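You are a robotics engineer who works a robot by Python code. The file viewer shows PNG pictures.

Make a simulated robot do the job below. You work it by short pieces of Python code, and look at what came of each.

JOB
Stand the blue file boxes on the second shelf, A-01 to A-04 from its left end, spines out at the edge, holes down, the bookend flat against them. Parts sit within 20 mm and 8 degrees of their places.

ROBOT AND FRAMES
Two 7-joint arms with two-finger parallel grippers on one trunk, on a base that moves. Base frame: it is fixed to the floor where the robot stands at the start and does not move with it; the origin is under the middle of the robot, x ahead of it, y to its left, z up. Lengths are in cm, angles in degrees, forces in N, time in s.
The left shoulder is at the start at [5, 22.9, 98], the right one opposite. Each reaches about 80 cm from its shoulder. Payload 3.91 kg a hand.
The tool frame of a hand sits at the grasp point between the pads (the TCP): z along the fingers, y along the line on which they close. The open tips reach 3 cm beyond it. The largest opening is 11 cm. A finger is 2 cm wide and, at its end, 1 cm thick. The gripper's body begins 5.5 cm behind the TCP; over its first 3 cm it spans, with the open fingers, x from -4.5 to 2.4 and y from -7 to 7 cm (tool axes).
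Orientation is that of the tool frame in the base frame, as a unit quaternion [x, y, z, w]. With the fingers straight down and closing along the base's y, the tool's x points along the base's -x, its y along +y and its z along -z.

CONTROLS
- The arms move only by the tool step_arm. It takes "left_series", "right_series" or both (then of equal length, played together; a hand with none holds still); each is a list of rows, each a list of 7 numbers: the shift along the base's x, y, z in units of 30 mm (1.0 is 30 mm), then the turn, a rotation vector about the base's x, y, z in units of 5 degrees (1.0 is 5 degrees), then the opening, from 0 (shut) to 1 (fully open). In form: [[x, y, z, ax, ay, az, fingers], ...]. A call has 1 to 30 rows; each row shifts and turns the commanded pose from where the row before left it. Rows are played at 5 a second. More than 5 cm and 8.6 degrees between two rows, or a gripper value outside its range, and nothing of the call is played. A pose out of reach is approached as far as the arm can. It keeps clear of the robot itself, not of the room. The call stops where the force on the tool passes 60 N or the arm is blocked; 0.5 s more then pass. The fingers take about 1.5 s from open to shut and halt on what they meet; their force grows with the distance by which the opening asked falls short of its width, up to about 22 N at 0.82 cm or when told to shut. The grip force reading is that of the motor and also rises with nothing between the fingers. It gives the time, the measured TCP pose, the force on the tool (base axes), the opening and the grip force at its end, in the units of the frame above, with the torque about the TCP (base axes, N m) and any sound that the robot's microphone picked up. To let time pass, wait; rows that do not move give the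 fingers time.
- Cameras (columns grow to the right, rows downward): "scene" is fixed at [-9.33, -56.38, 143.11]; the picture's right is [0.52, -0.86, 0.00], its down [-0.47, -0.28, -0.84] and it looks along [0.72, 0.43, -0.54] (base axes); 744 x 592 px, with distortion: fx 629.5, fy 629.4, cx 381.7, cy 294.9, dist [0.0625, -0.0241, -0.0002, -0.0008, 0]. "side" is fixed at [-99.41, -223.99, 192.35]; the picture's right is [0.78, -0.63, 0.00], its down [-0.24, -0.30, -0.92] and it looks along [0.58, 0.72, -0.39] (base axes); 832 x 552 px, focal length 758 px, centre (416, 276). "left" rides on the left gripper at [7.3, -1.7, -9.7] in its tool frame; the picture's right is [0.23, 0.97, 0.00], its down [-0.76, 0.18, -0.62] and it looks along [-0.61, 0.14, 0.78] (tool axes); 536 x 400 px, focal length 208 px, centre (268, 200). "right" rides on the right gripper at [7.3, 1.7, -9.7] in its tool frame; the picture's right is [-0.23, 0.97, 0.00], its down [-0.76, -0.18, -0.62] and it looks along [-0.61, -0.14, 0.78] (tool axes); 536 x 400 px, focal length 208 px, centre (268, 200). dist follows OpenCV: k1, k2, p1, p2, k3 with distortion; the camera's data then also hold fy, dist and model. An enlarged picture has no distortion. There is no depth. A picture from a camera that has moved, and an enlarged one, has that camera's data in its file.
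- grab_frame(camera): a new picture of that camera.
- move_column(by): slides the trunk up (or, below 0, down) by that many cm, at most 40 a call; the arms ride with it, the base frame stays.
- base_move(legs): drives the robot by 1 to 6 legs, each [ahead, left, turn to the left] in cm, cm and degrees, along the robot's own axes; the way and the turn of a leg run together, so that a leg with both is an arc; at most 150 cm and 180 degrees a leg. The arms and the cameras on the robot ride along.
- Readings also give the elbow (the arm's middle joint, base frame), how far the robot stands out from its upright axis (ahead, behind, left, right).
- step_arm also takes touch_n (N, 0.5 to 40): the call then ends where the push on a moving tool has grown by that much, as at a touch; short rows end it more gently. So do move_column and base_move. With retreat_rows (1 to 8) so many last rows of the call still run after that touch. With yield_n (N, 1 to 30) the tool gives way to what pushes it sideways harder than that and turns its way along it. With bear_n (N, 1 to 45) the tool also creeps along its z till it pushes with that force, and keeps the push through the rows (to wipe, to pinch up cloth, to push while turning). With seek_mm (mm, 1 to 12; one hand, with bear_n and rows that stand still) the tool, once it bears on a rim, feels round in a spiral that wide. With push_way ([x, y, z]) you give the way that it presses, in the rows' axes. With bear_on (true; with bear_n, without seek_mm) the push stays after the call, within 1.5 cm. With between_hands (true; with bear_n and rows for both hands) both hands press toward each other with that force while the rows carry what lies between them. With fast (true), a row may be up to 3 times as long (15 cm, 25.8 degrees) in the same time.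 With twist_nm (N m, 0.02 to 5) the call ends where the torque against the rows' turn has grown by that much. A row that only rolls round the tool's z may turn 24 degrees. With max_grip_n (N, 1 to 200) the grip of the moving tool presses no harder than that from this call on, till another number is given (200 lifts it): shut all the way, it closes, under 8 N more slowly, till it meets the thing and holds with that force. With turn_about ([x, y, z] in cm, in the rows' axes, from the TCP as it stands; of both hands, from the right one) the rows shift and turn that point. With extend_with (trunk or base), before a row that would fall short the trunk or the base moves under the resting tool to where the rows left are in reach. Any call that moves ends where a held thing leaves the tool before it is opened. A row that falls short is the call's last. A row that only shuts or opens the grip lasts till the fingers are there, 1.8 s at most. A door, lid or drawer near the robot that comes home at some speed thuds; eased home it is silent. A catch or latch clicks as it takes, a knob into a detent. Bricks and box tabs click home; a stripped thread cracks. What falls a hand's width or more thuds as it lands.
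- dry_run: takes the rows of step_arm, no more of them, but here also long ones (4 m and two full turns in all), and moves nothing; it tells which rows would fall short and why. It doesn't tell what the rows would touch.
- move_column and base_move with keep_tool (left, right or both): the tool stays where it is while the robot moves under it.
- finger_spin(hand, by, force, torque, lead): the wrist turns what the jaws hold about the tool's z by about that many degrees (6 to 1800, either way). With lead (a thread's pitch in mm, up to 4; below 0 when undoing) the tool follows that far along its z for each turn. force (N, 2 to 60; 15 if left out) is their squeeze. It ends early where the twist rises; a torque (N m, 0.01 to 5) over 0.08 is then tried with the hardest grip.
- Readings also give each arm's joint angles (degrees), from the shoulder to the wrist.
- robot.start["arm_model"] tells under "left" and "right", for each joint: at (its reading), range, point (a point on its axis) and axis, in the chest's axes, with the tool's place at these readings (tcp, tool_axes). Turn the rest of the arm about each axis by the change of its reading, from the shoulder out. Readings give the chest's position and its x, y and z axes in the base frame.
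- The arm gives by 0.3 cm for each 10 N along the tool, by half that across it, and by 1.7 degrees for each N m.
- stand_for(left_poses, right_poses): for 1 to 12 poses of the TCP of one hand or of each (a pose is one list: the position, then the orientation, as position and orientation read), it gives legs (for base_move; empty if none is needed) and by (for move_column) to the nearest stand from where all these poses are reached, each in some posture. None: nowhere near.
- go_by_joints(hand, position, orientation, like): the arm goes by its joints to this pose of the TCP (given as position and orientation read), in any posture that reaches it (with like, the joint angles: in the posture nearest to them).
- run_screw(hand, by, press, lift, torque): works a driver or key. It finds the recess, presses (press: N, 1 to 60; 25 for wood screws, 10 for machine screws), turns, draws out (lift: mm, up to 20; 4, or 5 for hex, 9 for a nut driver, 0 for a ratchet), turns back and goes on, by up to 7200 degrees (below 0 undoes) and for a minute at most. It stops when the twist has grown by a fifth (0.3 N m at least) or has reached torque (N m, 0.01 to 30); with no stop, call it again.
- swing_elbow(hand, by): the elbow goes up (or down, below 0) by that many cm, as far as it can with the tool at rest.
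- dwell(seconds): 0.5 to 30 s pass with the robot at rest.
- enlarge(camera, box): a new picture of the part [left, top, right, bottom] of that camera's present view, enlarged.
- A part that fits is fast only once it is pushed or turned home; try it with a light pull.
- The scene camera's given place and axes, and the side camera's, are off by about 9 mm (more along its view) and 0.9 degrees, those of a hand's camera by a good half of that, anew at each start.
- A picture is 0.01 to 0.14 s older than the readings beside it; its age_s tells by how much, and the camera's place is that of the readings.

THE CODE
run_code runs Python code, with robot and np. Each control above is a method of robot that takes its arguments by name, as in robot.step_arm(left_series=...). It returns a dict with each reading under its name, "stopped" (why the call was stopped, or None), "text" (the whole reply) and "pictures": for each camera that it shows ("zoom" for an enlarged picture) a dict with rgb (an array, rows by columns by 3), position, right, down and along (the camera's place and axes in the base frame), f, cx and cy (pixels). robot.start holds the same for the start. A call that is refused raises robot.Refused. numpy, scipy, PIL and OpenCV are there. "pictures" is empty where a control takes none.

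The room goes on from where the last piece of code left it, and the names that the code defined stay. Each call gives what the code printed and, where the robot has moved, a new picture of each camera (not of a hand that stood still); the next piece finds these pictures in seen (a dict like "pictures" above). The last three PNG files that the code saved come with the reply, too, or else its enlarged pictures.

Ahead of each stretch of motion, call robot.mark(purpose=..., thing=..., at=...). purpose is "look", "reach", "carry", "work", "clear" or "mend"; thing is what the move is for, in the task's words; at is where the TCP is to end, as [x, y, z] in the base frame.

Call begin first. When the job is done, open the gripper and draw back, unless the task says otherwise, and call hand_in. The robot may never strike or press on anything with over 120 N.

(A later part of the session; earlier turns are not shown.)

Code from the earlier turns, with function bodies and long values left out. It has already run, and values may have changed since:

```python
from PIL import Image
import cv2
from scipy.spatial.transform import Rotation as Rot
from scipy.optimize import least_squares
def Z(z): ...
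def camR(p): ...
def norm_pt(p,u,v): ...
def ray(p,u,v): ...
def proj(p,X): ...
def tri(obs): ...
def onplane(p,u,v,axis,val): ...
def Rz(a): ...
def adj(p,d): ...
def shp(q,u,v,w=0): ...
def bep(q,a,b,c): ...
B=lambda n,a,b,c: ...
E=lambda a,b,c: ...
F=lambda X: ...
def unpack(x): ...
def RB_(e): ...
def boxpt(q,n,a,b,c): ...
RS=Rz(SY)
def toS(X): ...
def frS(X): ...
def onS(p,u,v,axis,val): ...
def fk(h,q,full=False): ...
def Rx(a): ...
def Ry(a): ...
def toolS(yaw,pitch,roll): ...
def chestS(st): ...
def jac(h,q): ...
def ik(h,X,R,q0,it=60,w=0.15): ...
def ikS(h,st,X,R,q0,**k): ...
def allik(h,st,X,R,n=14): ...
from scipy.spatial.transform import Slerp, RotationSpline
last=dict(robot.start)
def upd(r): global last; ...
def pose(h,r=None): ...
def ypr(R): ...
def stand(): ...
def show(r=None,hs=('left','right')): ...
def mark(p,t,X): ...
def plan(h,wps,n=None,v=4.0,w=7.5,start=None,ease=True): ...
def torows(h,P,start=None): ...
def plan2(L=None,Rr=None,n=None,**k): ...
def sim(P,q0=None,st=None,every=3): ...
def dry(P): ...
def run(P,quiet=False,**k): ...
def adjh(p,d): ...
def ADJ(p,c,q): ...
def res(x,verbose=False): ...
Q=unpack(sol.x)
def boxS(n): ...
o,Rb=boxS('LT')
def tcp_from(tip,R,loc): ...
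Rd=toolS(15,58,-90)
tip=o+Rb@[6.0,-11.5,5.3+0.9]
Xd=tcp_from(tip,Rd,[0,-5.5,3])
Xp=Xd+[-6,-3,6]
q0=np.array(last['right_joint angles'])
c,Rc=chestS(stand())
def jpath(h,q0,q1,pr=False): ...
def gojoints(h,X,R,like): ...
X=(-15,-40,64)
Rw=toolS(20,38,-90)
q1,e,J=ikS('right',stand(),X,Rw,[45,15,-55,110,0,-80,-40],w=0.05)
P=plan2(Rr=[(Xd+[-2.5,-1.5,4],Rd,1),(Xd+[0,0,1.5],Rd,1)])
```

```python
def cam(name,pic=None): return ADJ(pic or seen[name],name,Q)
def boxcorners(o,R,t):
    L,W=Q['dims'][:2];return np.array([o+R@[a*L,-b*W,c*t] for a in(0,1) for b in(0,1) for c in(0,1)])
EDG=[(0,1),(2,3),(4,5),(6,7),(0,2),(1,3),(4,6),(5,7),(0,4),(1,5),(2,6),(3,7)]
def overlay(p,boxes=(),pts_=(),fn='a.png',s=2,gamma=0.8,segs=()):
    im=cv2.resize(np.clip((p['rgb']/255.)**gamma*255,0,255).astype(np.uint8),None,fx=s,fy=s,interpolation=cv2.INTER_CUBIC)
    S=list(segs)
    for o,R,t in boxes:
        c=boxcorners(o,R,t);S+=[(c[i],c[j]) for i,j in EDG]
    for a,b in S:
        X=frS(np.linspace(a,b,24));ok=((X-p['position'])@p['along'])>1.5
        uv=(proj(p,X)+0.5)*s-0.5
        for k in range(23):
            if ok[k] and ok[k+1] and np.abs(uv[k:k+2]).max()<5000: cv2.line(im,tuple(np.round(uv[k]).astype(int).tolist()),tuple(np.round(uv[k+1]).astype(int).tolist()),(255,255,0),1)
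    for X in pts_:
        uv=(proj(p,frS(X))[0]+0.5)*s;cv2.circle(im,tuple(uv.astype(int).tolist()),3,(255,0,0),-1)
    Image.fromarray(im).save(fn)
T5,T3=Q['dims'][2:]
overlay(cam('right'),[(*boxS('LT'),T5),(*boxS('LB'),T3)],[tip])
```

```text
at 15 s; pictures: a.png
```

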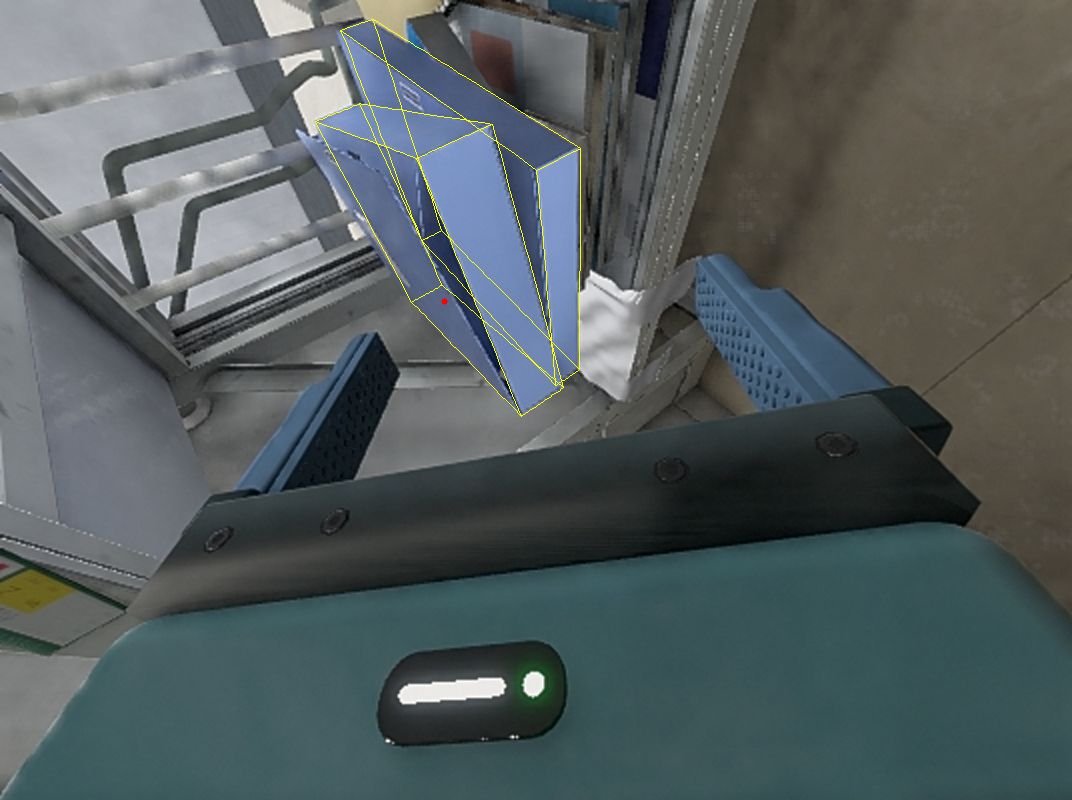

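```python
P=plan2(Rr=[(Xd+[-2.5,-1.5,4],Rd,1),(Xd+[0,0,1.2],Rd,1)]);r=run(P)
P=plan2(Rr=[(Xd+[0,0,-1.8],Rd,1)],n=8,ease=False);r=run(P,touch_n=5)
X,R=pose('right');print('tip',X+R@[0,-5.5,3],'in box',(X+R@[0,-5.5,3]-o)@Rb)
```

```text
t 16.6 stopped None stand [-60.8 -43.7   8.9  81.2]
right [  0.14 -26.28  57.88] ypr [ 14.89  58.31 -90.04] F [-0.37  0.21 -0.7 ] T [-0.02 -0.01 -0.01] w 11.02 gf 0.2 q [ 68. -10. -62.  51.  30. -76. -43.] el [-25. -54.  71.]
>> right joints allow a turn about the tool's z of: [160.0, -140.0]
>> stops so far: 1
t 18.5 stopped stopped in row 7 (right hand): the force on the tool changed by as much as was asked; the commanded pose now lies on the row's line, as far along as the tool got stand [-60.8 -43.7   8.9  81.2]
right [  0.25 -26.38  56.11] ypr [ 14.94  57.82 -90.08] F [-0.82 -0.02  1.4 ] T [ 0.01 -0.1  -0.01] w 11.02 gf 0.1 q [ 66. -10. -62.  50.  28. -74. -43.] el [-26. -54.  70.]
>> right joints allow a turn about the tool's z of: [150.0, -140.0]
>> heard: thud, thud
>> stops so far: 1
>> stopped in row 7 (right hand): the force on the tool changed by as much as was asked; the commanded pose now lies on the row's line, as far along as the tool got
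tip [  6.29 -24.76  56.5 ] in box [  6.13 -11.53   5.59]
at 19 s; pictures: scene, right, side
```

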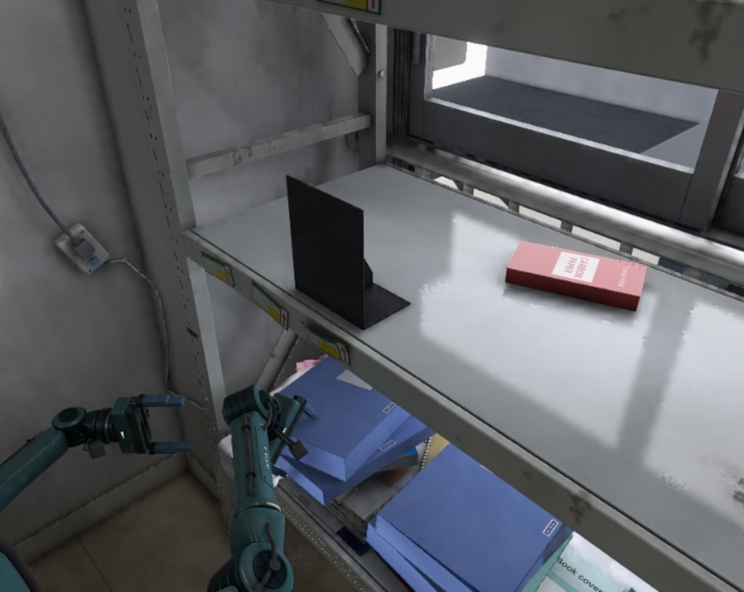

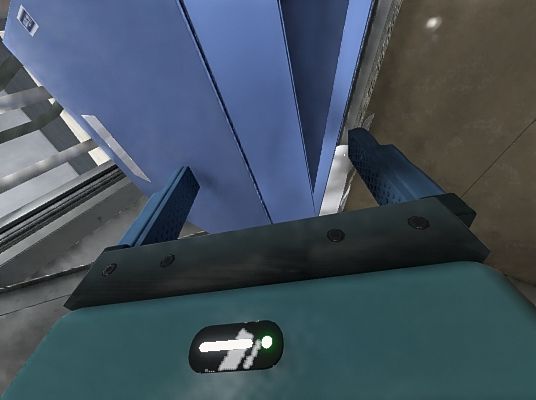

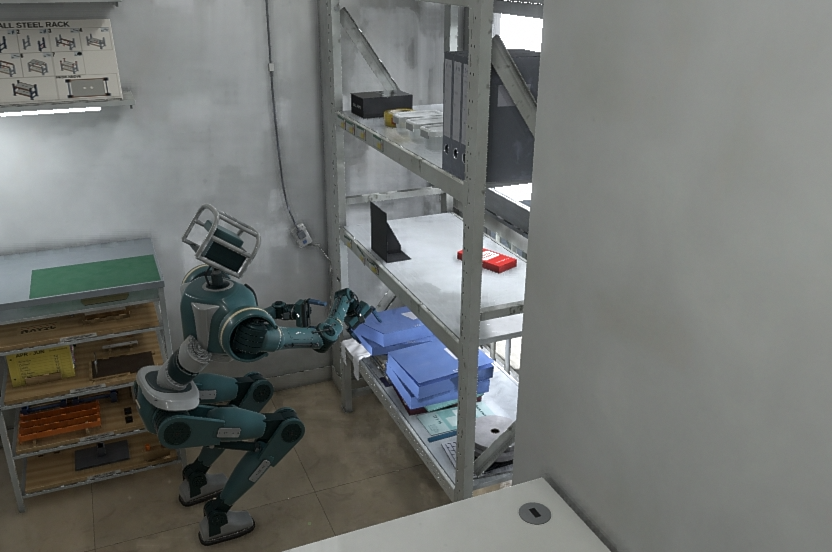

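```python
def rowsS(d,n,g): 
    return [[float(a) for a in np.r_[RS@np.array(d,float)/n/3,0,0,0,g]]]*n
X,R=pose('right');mark('work','blue file box A-01',X-8*Rb[:,0])
r=upd(robot.step_arm(right_series=rowsS([0,0,0],3,1)+rowsS(-3*Rb[:,0],6,1),bear_n=7,push_way=[float(a) for a in RS@-Rb[:,2]]));show(r,('right',))
X,R=pose('right');print('in box',(X+R@[0,-5.5,3]-o)@Rb)
pl=robot.grab_frame(camera='left')['pictures']['left'];ps=robot.enlarge(camera='scene',box=[220,330,460,520])
overlay(cam('scene',Z(ps)),[(o-3*Rb[:,0],Rb,T5),(*boxS('LB'),T3)],s=1.4)
overlay(cam('left',pl),[(o-3*Rb[:,0],Rb,T5),(*boxS('LB'),T3)],fn='b.png')
```

```text
t 20.8 stopped None stand [-60.8 -43.7   8.9  81.2]
right [ -2.67 -27.15  56.41] ypr [ 15.17  56.72 -90.01] F [1.8  2.88 5.4 ] T [ 0.02 -0.42  0.14] w 11.02 gf 0.1 q [ 63.  -5. -64.  63.  26. -80. -38.] el [-26. -57.  68.]
>> right joints allow a turn about the tool's z of: [140.0, -150.0]
>> stops so far: 1
in box [  3.08 -11.57   5.71]
at 21 s; pictures: scene, right, side, a.png, b.png
```

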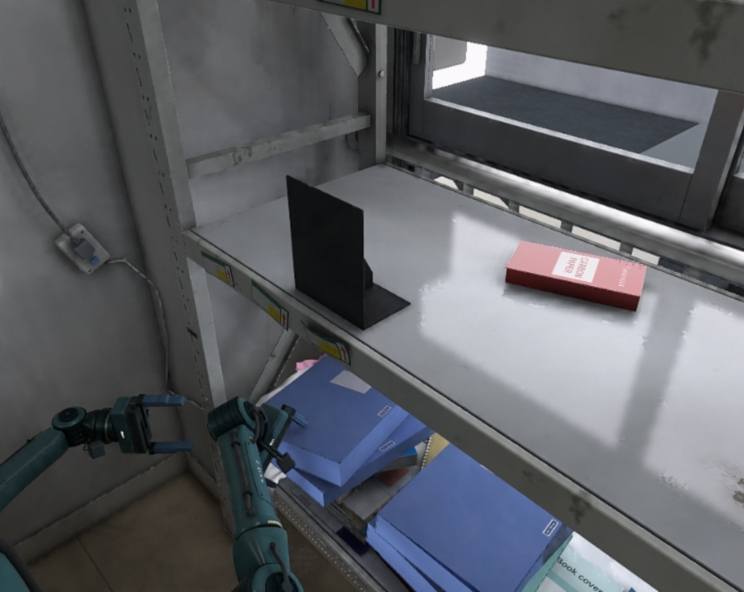

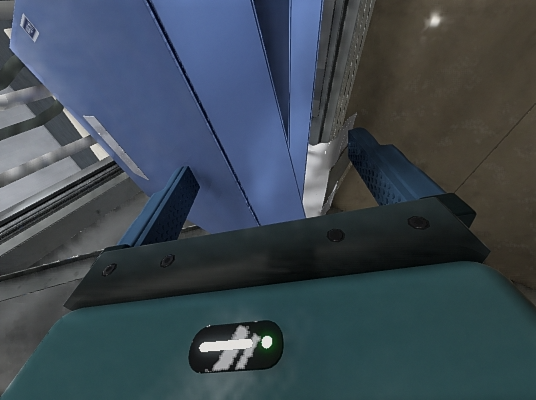

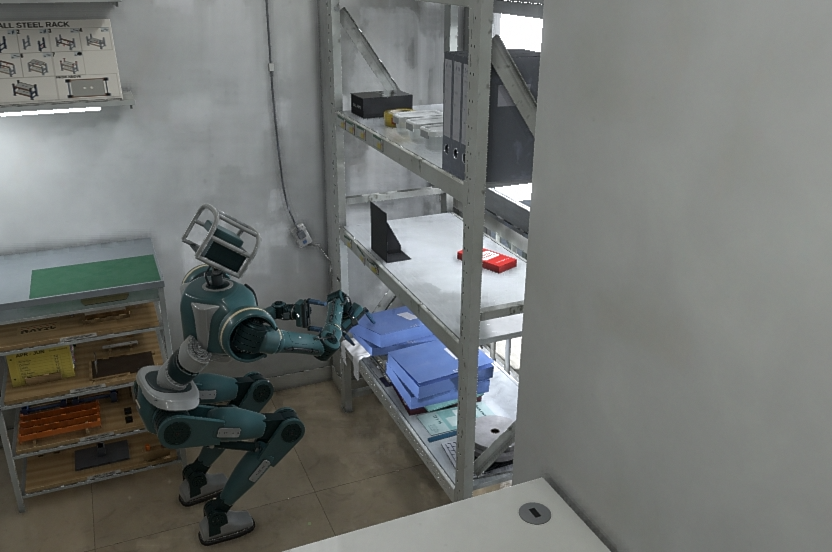

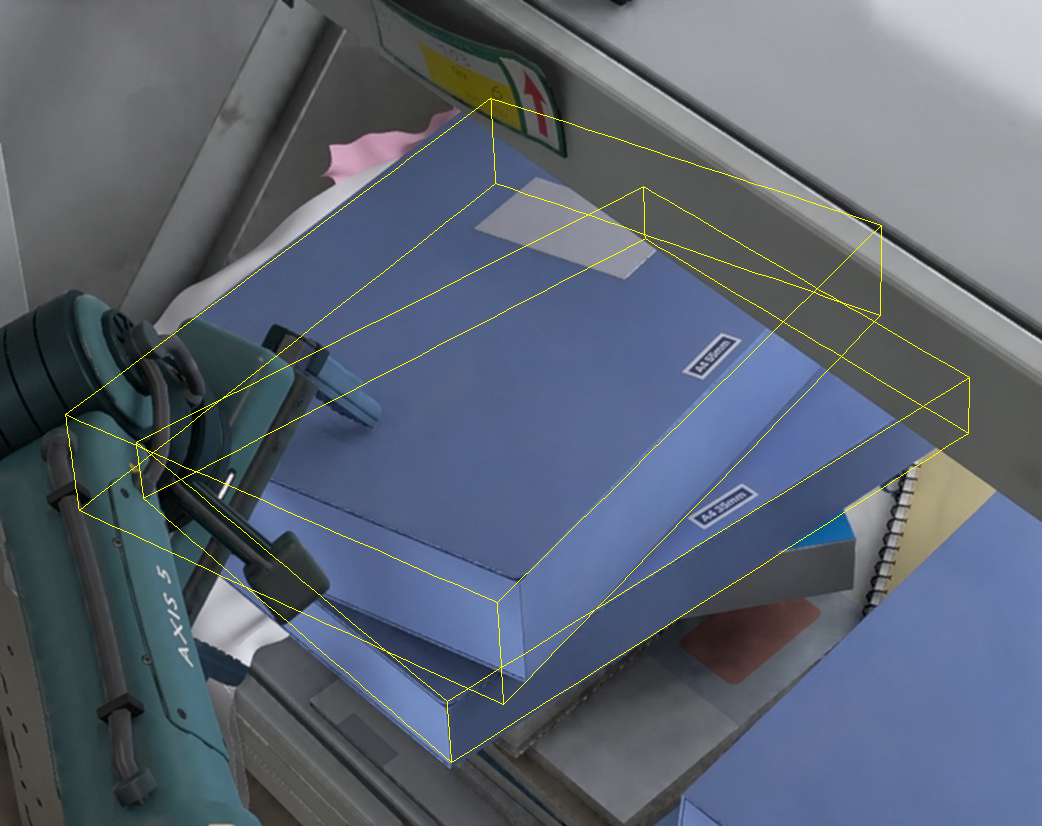

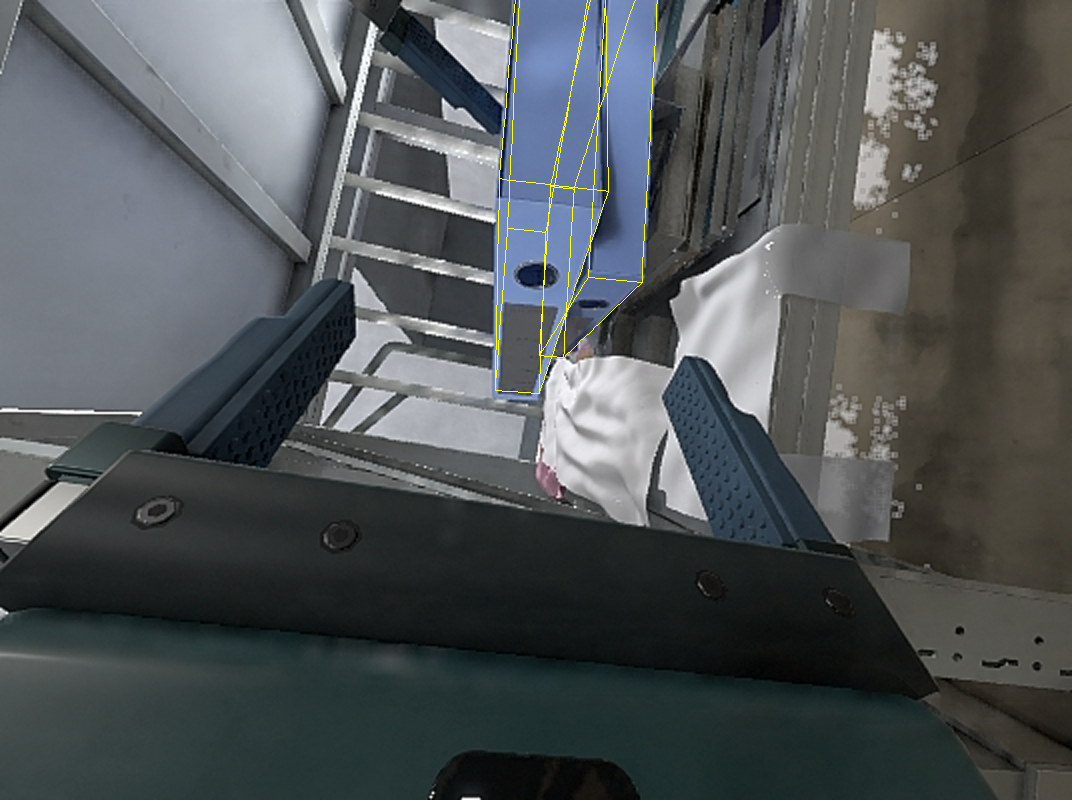

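```python
r=upd(robot.step_arm(right_series=rowsS([0,0,0],4,1)+rowsS(-3*Rb[:,0],6,1)+rowsS([0,0,0],1,1),bear_n=11,push_way=[float(a) for a in RS@-Rb[:,2]]));show(r,('right',))
X,R=pose('right');print('in box',(X+R@[0,-5.5,3]-o)@Rb)
pl=robot.grab_frame(camera='left')['pictures']['left'];ps=robot.enlarge(camera='scene',box=[220,330,460,520])
overlay(cam('scene',Z(ps)),[(o-4.7*Rb[:,0],Rb,T5),(*boxS('LB'),T3)],s=1.4)
```

```text
t 23.2 stopped None stand [-60.8 -43.7   8.9  81.2]
right [ -5.44 -27.75  56.34] ypr [ 15.4   55.97 -89.96] F [4.   1.31 9.4 ] T [ 0.04 -0.66  0.08] w 11.02 gf 0.1 q [ 60.  -2. -64.  73.  24. -84. -34.] el [-26. -58.  66.]
>> right joints allow a turn about the tool's z of: [110.0, -160.0]
>> stops so far: 1
in box [  0.25 -11.44   5.46]
at 23 s; pictures: scene, right, side, a.png
```

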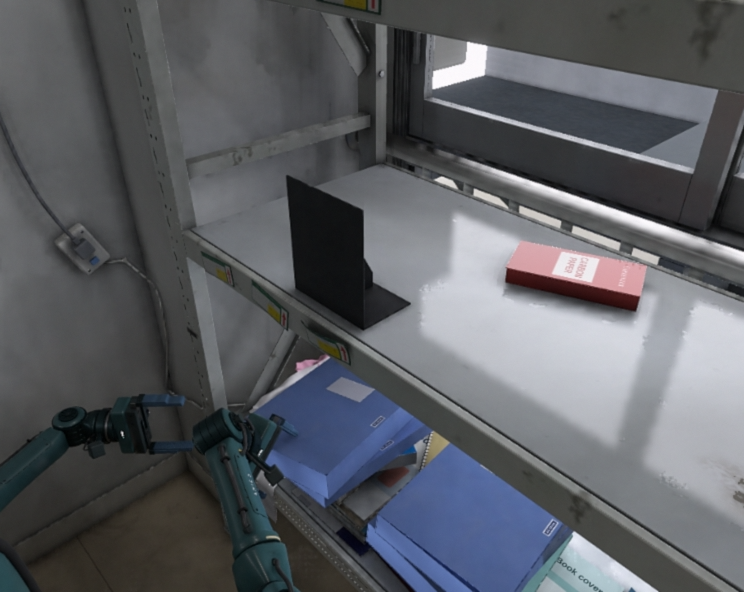

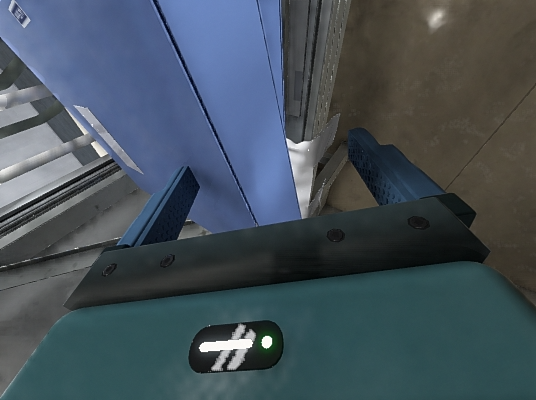

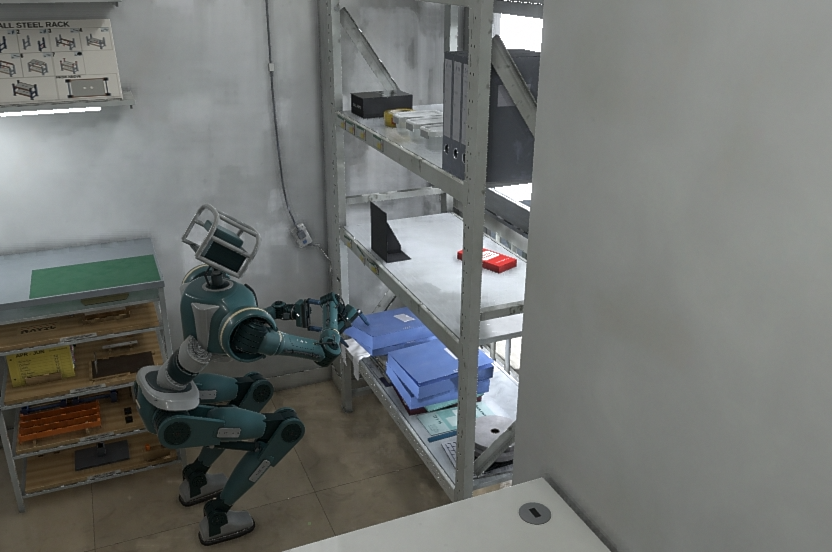

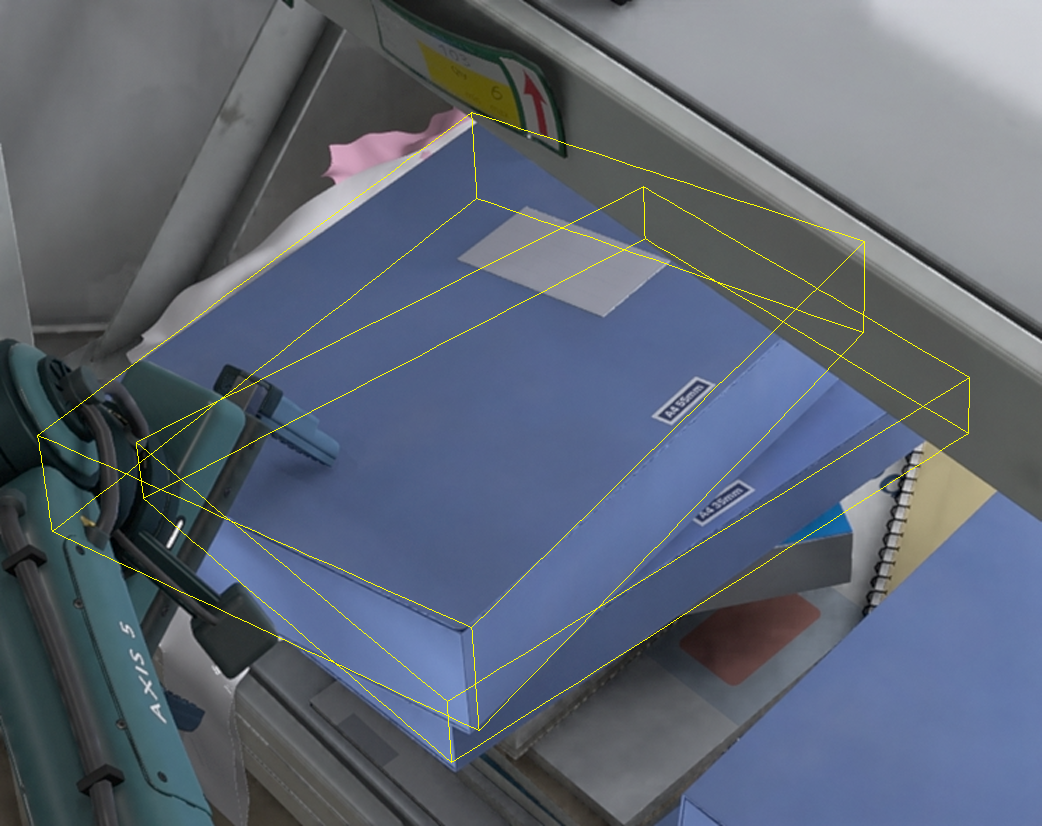

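```python
r=upd(robot.step_arm(right_series=rowsS([0,0,0],1,1)+rowsS(-2.9*Rb[:,0],6,1),bear_n=10,push_way=[float(a) for a in RS@-Rb[:,2]]));show(r,('right',))
X,R=pose('right');print('in box',(X+R@[0,-5.5,3]-o)@Rb)
pl=robot.grab_frame(camera='left')['pictures']['left'];ps=robot.enlarge(camera='scene',box=[220,330,460,520])
o1=o-7.8*Rb[:,0];Rb1=Rb@Rz(-1.5)
overlay(cam('scene',Z(ps)),[(o1,Rb1,T5),(*boxS('LB'),T3)],s=1.4)
overlay(cam('left',pl),[(o1,Rb1,T5),(*boxS('LB'),T3)],fn='b.png')
```

```text
t 25.1 stopped None stand [-60.8 -43.7   8.9  81.2]
right [ -8.43 -28.65  56.58] ypr [ 15.17  56.56 -90.01] F [1.26 2.21 7.3 ] T [ 0.07 -0.49  0.1 ] w 11.02 gf 0.1 q [ 58.   0. -65.  81.  24. -89. -31.] el [-26. -60.  65.]
>> right joints allow a turn about the tool's z of: [80.0, -170.0]
>> stops so far: 1
in box [ -2.87 -11.62   5.32]
at 25 s; pictures: scene, right, side, a.png, b.png
```

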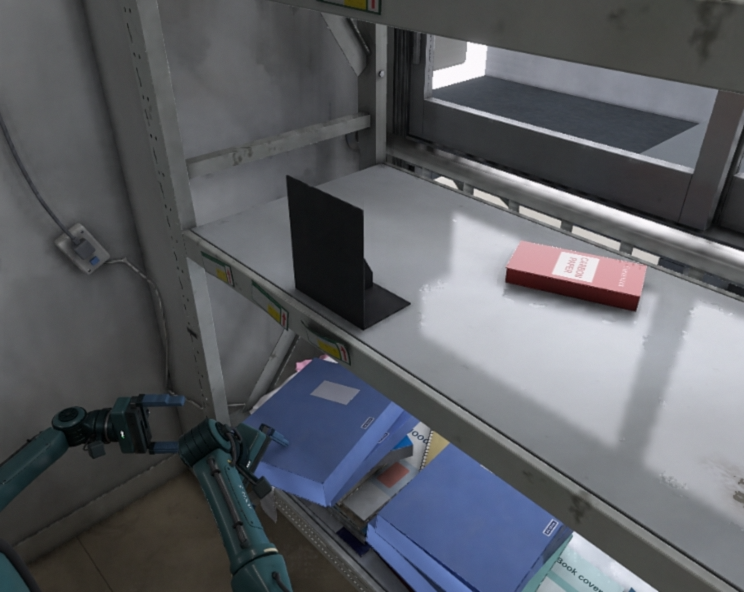

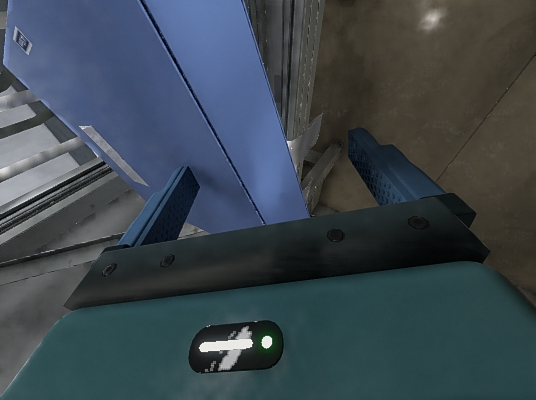

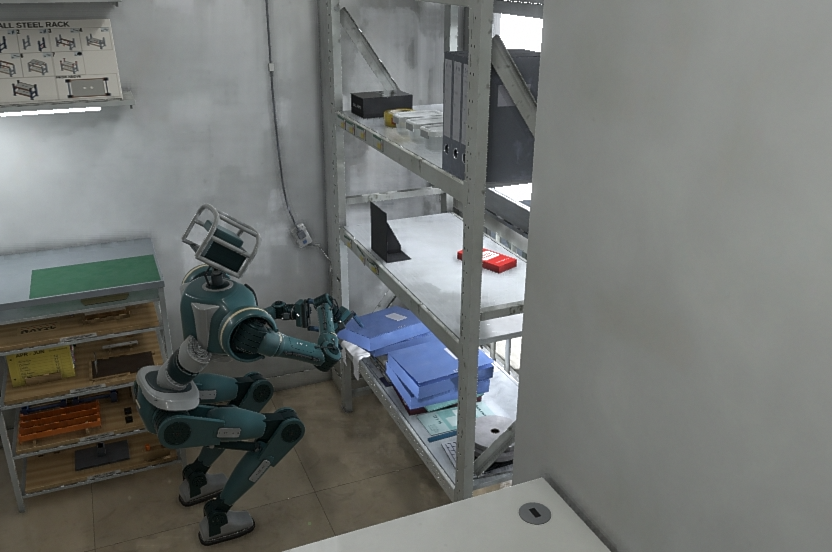

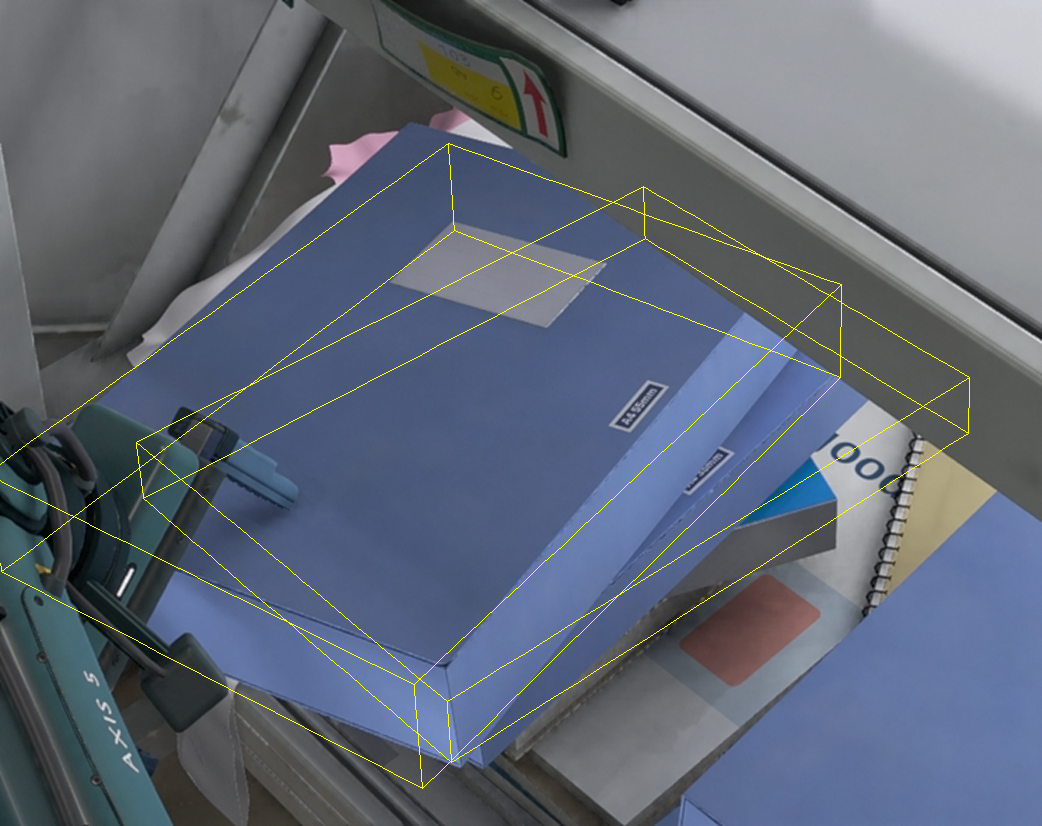

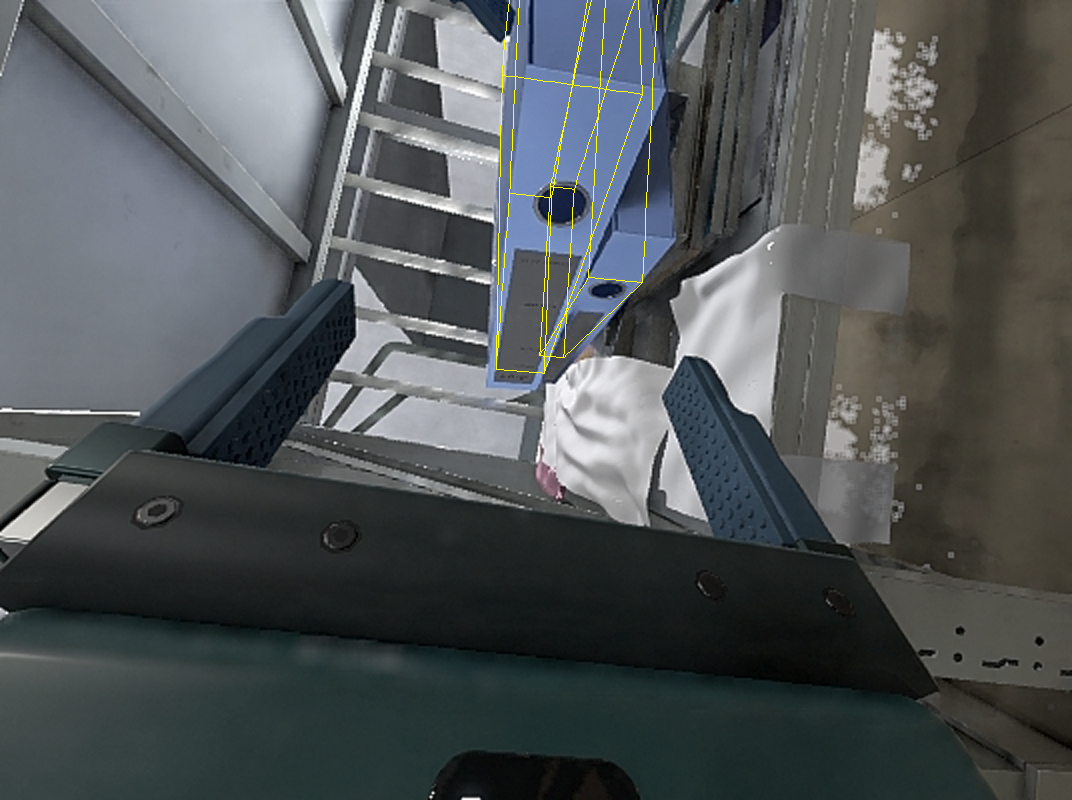

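```python
def fitbox(obs,lns,o0,R0,t,sp=3.,sr=8.,extra=None):
    L,W=Q['dims'][:2]
    def mk(x): return o0+x[:3],Rot.from_rotvec(np.radians(x[3:])).as_matrix()@R0
    def f(x):
        o,R=mk(x);pt=lambda a:frS(o+R@[a[0]*L,-a[1]*W,a[2]*t]);r=[]
        for p,s,(u,v),a in obs: r+=list((proj(p,pt(a))[0]-[(u+.5)/s-.5,(v+.5)/s-.5])/1.2)
        for p,s,(u,v),a,b in lns:
            oo,d=ray(p,(u+.5)/s-.5,(v+.5)/s-.5);n=np.cross(pt(a)-oo,pt(b)-oo);r.append(d@n/np.linalg.norm(n)*p['f']/1.2)
        if extra: r+=list(extra(o,R))
        return np.r_[r,x[:3]/sp,x[3:]/sr]
    s=least_squares(f,np.zeros(6),loss='soft_l1');o,R=mk(s.x)
    print('o',o,'ypr',Rot.from_matrix(R).as_euler('ZYX',degrees=True),'res',np.round(s.fun[:-6],1))
    return o,R
cs=cam('scene',Z(ps));cl=cam('left',pl)
oT,RT_=fitbox([(cs,1.4,(448,664),(0,1,1)),(cs,1.4,(458,766),(0,1,0)),(cs,1.4,(412,123),(1,0,1)),(cl,2,(526,65),(0,0,1)),(cl,2,(666,90),(0,0,0)),(cl,2,(485,385),(1,0,1)),(cl,2,(543,389),(1,0,0))],
 [(cs,1.4,(744,312),(0,1,1),(1,1,1)),(cs,1.4,(174,571),(0,0,1),(0,1,1)),(cs,1.4,(105,401),(0,0,1),(1,0,1))],o1,Rb1,T5)
oB,RB2=fitbox([(cs,1.4,(484,767),(0,1,0)),(cl,2,(614,231),(0,0,1)),(cl,2,(674,237),(0,0,0))],[(cs,1.4,(838,382),(0,1,1),(1,1,1)),(cs,1.4,(866,399),(0,1,0),(1,1,0)),(cl,2,(600,325),(0,0,0),(1,0,0))],*boxS('LB'),T3)
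print(boxcorners(oT,RT_,T5)[::2]);print(boxcorners(oB,RB2,T3)[::2])
print('LB corners in LT frame',(boxcorners(oB,RB2,T3)[1::2]-oT)@RT_)
print('tip in LT',(X+R@[0,-5.5,3]-oT)@RT_)
overlay(cs,[(oT,RT_,T5),(oB,RB2,T3)],s=1.4)
overlay(cl,[(oT,RT_,T5),(oB,RB2,T3)],fn='b.png')
```

```text
o [-10.27 -18.18  50.31] ypr [17.01  2.58 -6.99] res [-2.   0.6  1.8 -0.3 -0.3  0.   1.9  0.1  0.  -0.5  1.2  0.1 -2.7 -0.4 -0.7  2.8  1.7]
o [ -4.47 -15.67  46.57] ypr [ 8.74  1.48 -6.86] res [ 0.1  0.2 -0.  -0.3 -0.3  0.3  4.4 -1.8  0.4]
[[-10.27 -18.18  50.31]
 [ -3.28 -40.6   53.19]
 [ 20.06  -8.9   48.88]
 [ 27.05 -31.32  51.76]]
[[ -4.47 -15.67  46.57]
 [ -0.83 -38.88  49.4 ]
 [ 26.9  -10.85  45.75]
 [ 30.54 -34.05  48.58]]
LB corners in LT frame [[  6.44   1.1   -0.03]
 [  3.01 -22.31  -0.2 ]
 [ 37.86  -3.51   0.01]
 [ 34.43 -26.91  -0.17]]
tip in LT [  4.63 -11.52   5.65]
at 25 s; pictures: a.png, b.png
```

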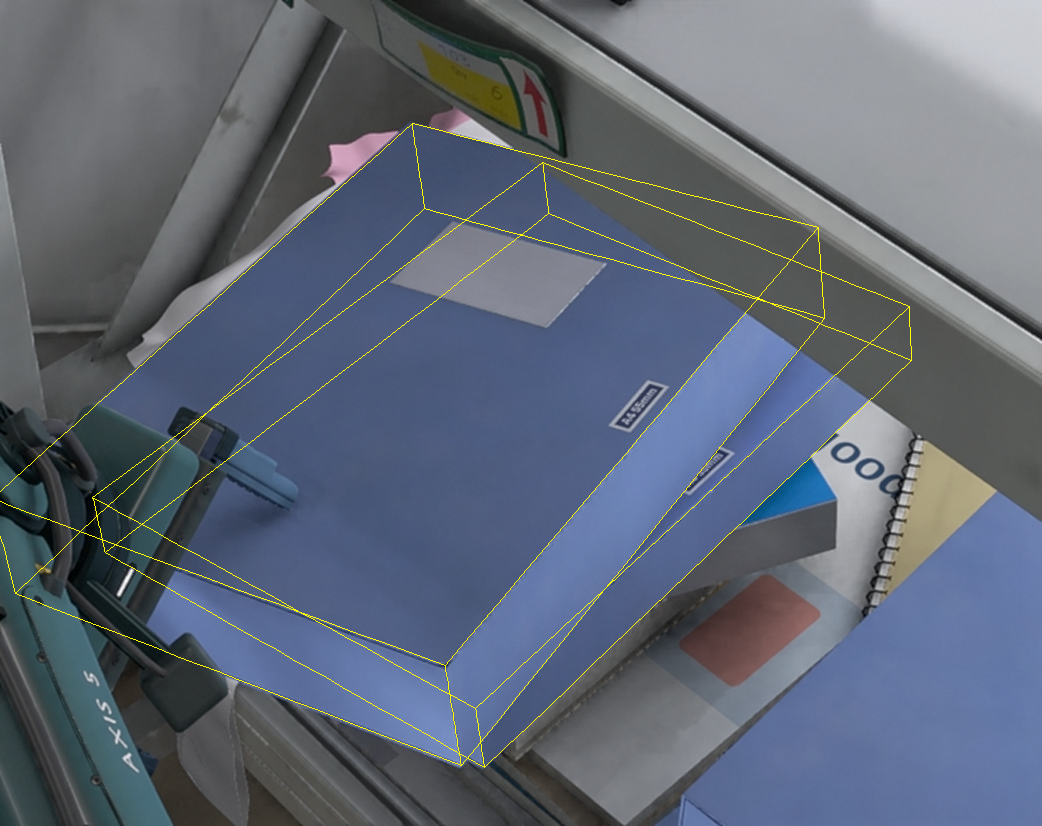

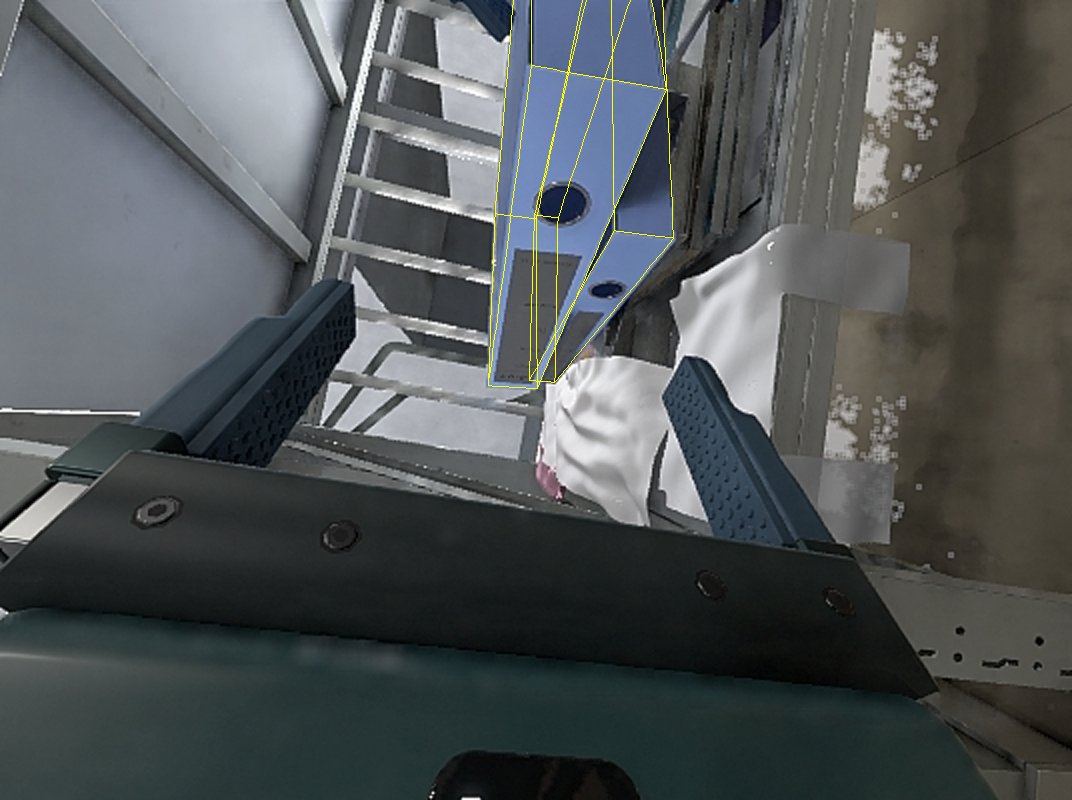

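```python
def Reul(y,p,r): return Rot.from_euler('ZYX',[y,p,r],degrees=True).as_matrix()
GR=toolS(0,0,-90)   # right hand's grip frame in box axes
Rrest=Reul(17,4.5,-5.8); piv=oT+RT_@[11,-11.5,0]; orest=piv-Rrest@[11,-11.5,0]
print(orest)
Rg=Rrest@GR; Xg=orest+Rrest@[4.1-3,-10.8,2.75]
X,R=pose('right');tip0=X+R@[0,-5.5,3]
tipg=Xg+Rg@[0,-4.3,3];print(tip0,tipg)
wps=[]
for s,op,lift in[(0.15,11,0.8),(0.4,11,1.0),(0.7,10.6,1.0),(1,8.6,1)]:
    Ri=Slerp([0,1],Rot.from_matrix([R,Rg]))(s).as_matrix();ti=tip0+(tipg-tip0)*lift
    wps.append((tcp_from(ti,Ri,[0,-op/2,3]),Ri,op/11))
P=plan2(Rr=wps,w=6)
for x,r_,g in P['right']: print((x+r_@[0,g*5.5,3]-orest)@Rrest,(x+r_@[0,-g*5.5,3]-orest)@Rrest)
sim(P);dry(P)
```

```text
[-10.29 -18.16  50.92]
[ -2.4  -27.02  57.11] [ -2.84 -26.37  58.68]
[ -3.99 -10.22  -1.12] [  4.33 -11.16   6.01]
[ -3.41 -10.04  -1.14] [  4.15 -10.9    6.81]
[ -2.61 -10.07  -1.65] [  4.1  -10.84   7.03]
[ -1.7  -10.13  -2.28] [  4.1  -10.8    7.04]
[ -0.71 -10.22  -2.78] [  4.09 -10.78   7.04]
[  0.38 -10.34  -3.15] [  4.11 -10.78   6.96]
[  1.46 -10.49  -3.1 ] [  4.09 -10.81   7.1 ]
[  2.54 -10.63  -2.66] [  4.05 -10.81   7.21]
[  3.6  -10.75  -1.96] [  4.06 -10.8    7.13]
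[  4.1  -10.8   -1.55] [  4.1  -10.8    7.05]
right 2 [ -8.48 -28.12  56.59] [ 57.   3. -73.  87.  11. -83. -23.] err 0.00 el [-26. -61.  65.] wr [-22. -32.  69.]
right 5 [ -7.53 -28.04  54.95] [ 53.   5. -80.  87. -11. -74. -15.] err 0.00 el [-28. -63.  63.] wr [-24. -33.  63.]
right 8 [ -6.15 -27.82  54.65] [ 48.   5. -82.  80. -36. -66.  -5.] err 0.00 el [-29. -63.  60.] wr [-24. -33.  57.]
right 9 [ -5.89 -27.76  54.65] [ 46.   5. -82.  79. -41. -64.  -3.] err 0.00 el [-30. -63.  60.] wr [-24. -33.  56.]
every row is in reach
at 25 s; pictures: scene, side
```

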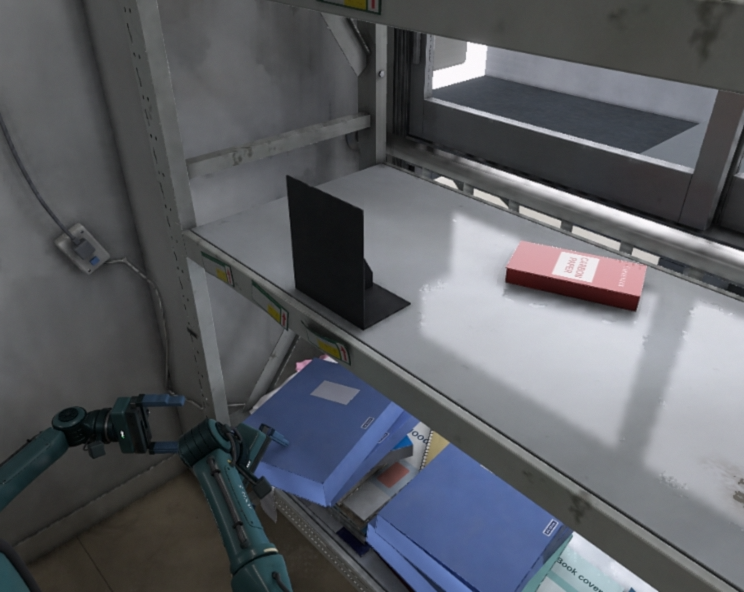

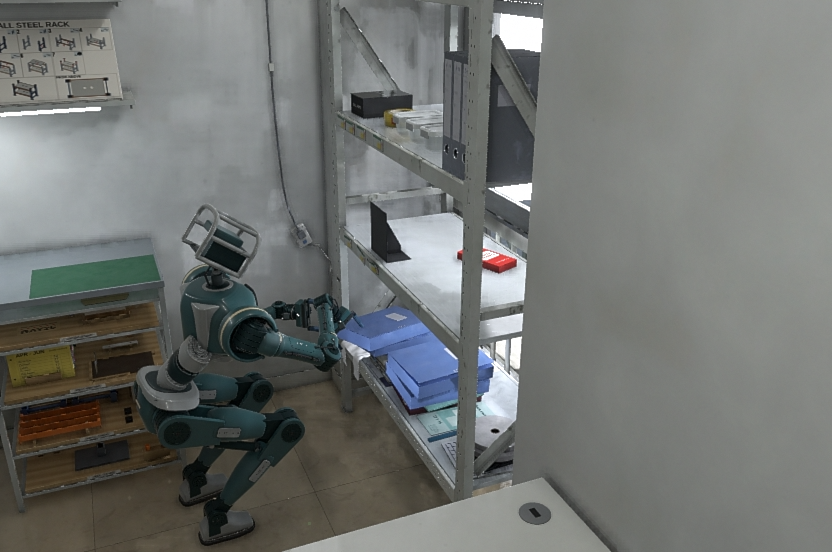

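```python
mark('reach','blue file box A-01',Xg)
r=run(P)
pl=robot.grab_frame(camera='left')['pictures']['left'];ps=robot.enlarge(camera='scene',box=[220,330,460,520])
cs=cam('scene',Z(ps));cl=cam('left',pl)
overlay(cs,[(orest,Rrest,T5)],s=1.4)
overlay(cl,[(orest,Rrest,T5)],fn='b.png')
```

```text
t 27.5 stopped None stand [-60.8 -43.7   8.9  81.2]
right [ -5.94 -27.82  54.09] ypr [ 17.03   6.11 -95.83] F [ 0.05 -0.19  0.3 ] T [ 0.   -0.01  0.  ] w 8.58 gf 0.1 q [ 50.   5. -86.  79. -36. -66.  -1.] el [-29. -62.  61.]
>> right joints allow a turn about the tool's z of: [40.0, -220.0]
>> stops so far: 1
at 27 s; pictures: scene, right, side, a.png, b.png
```

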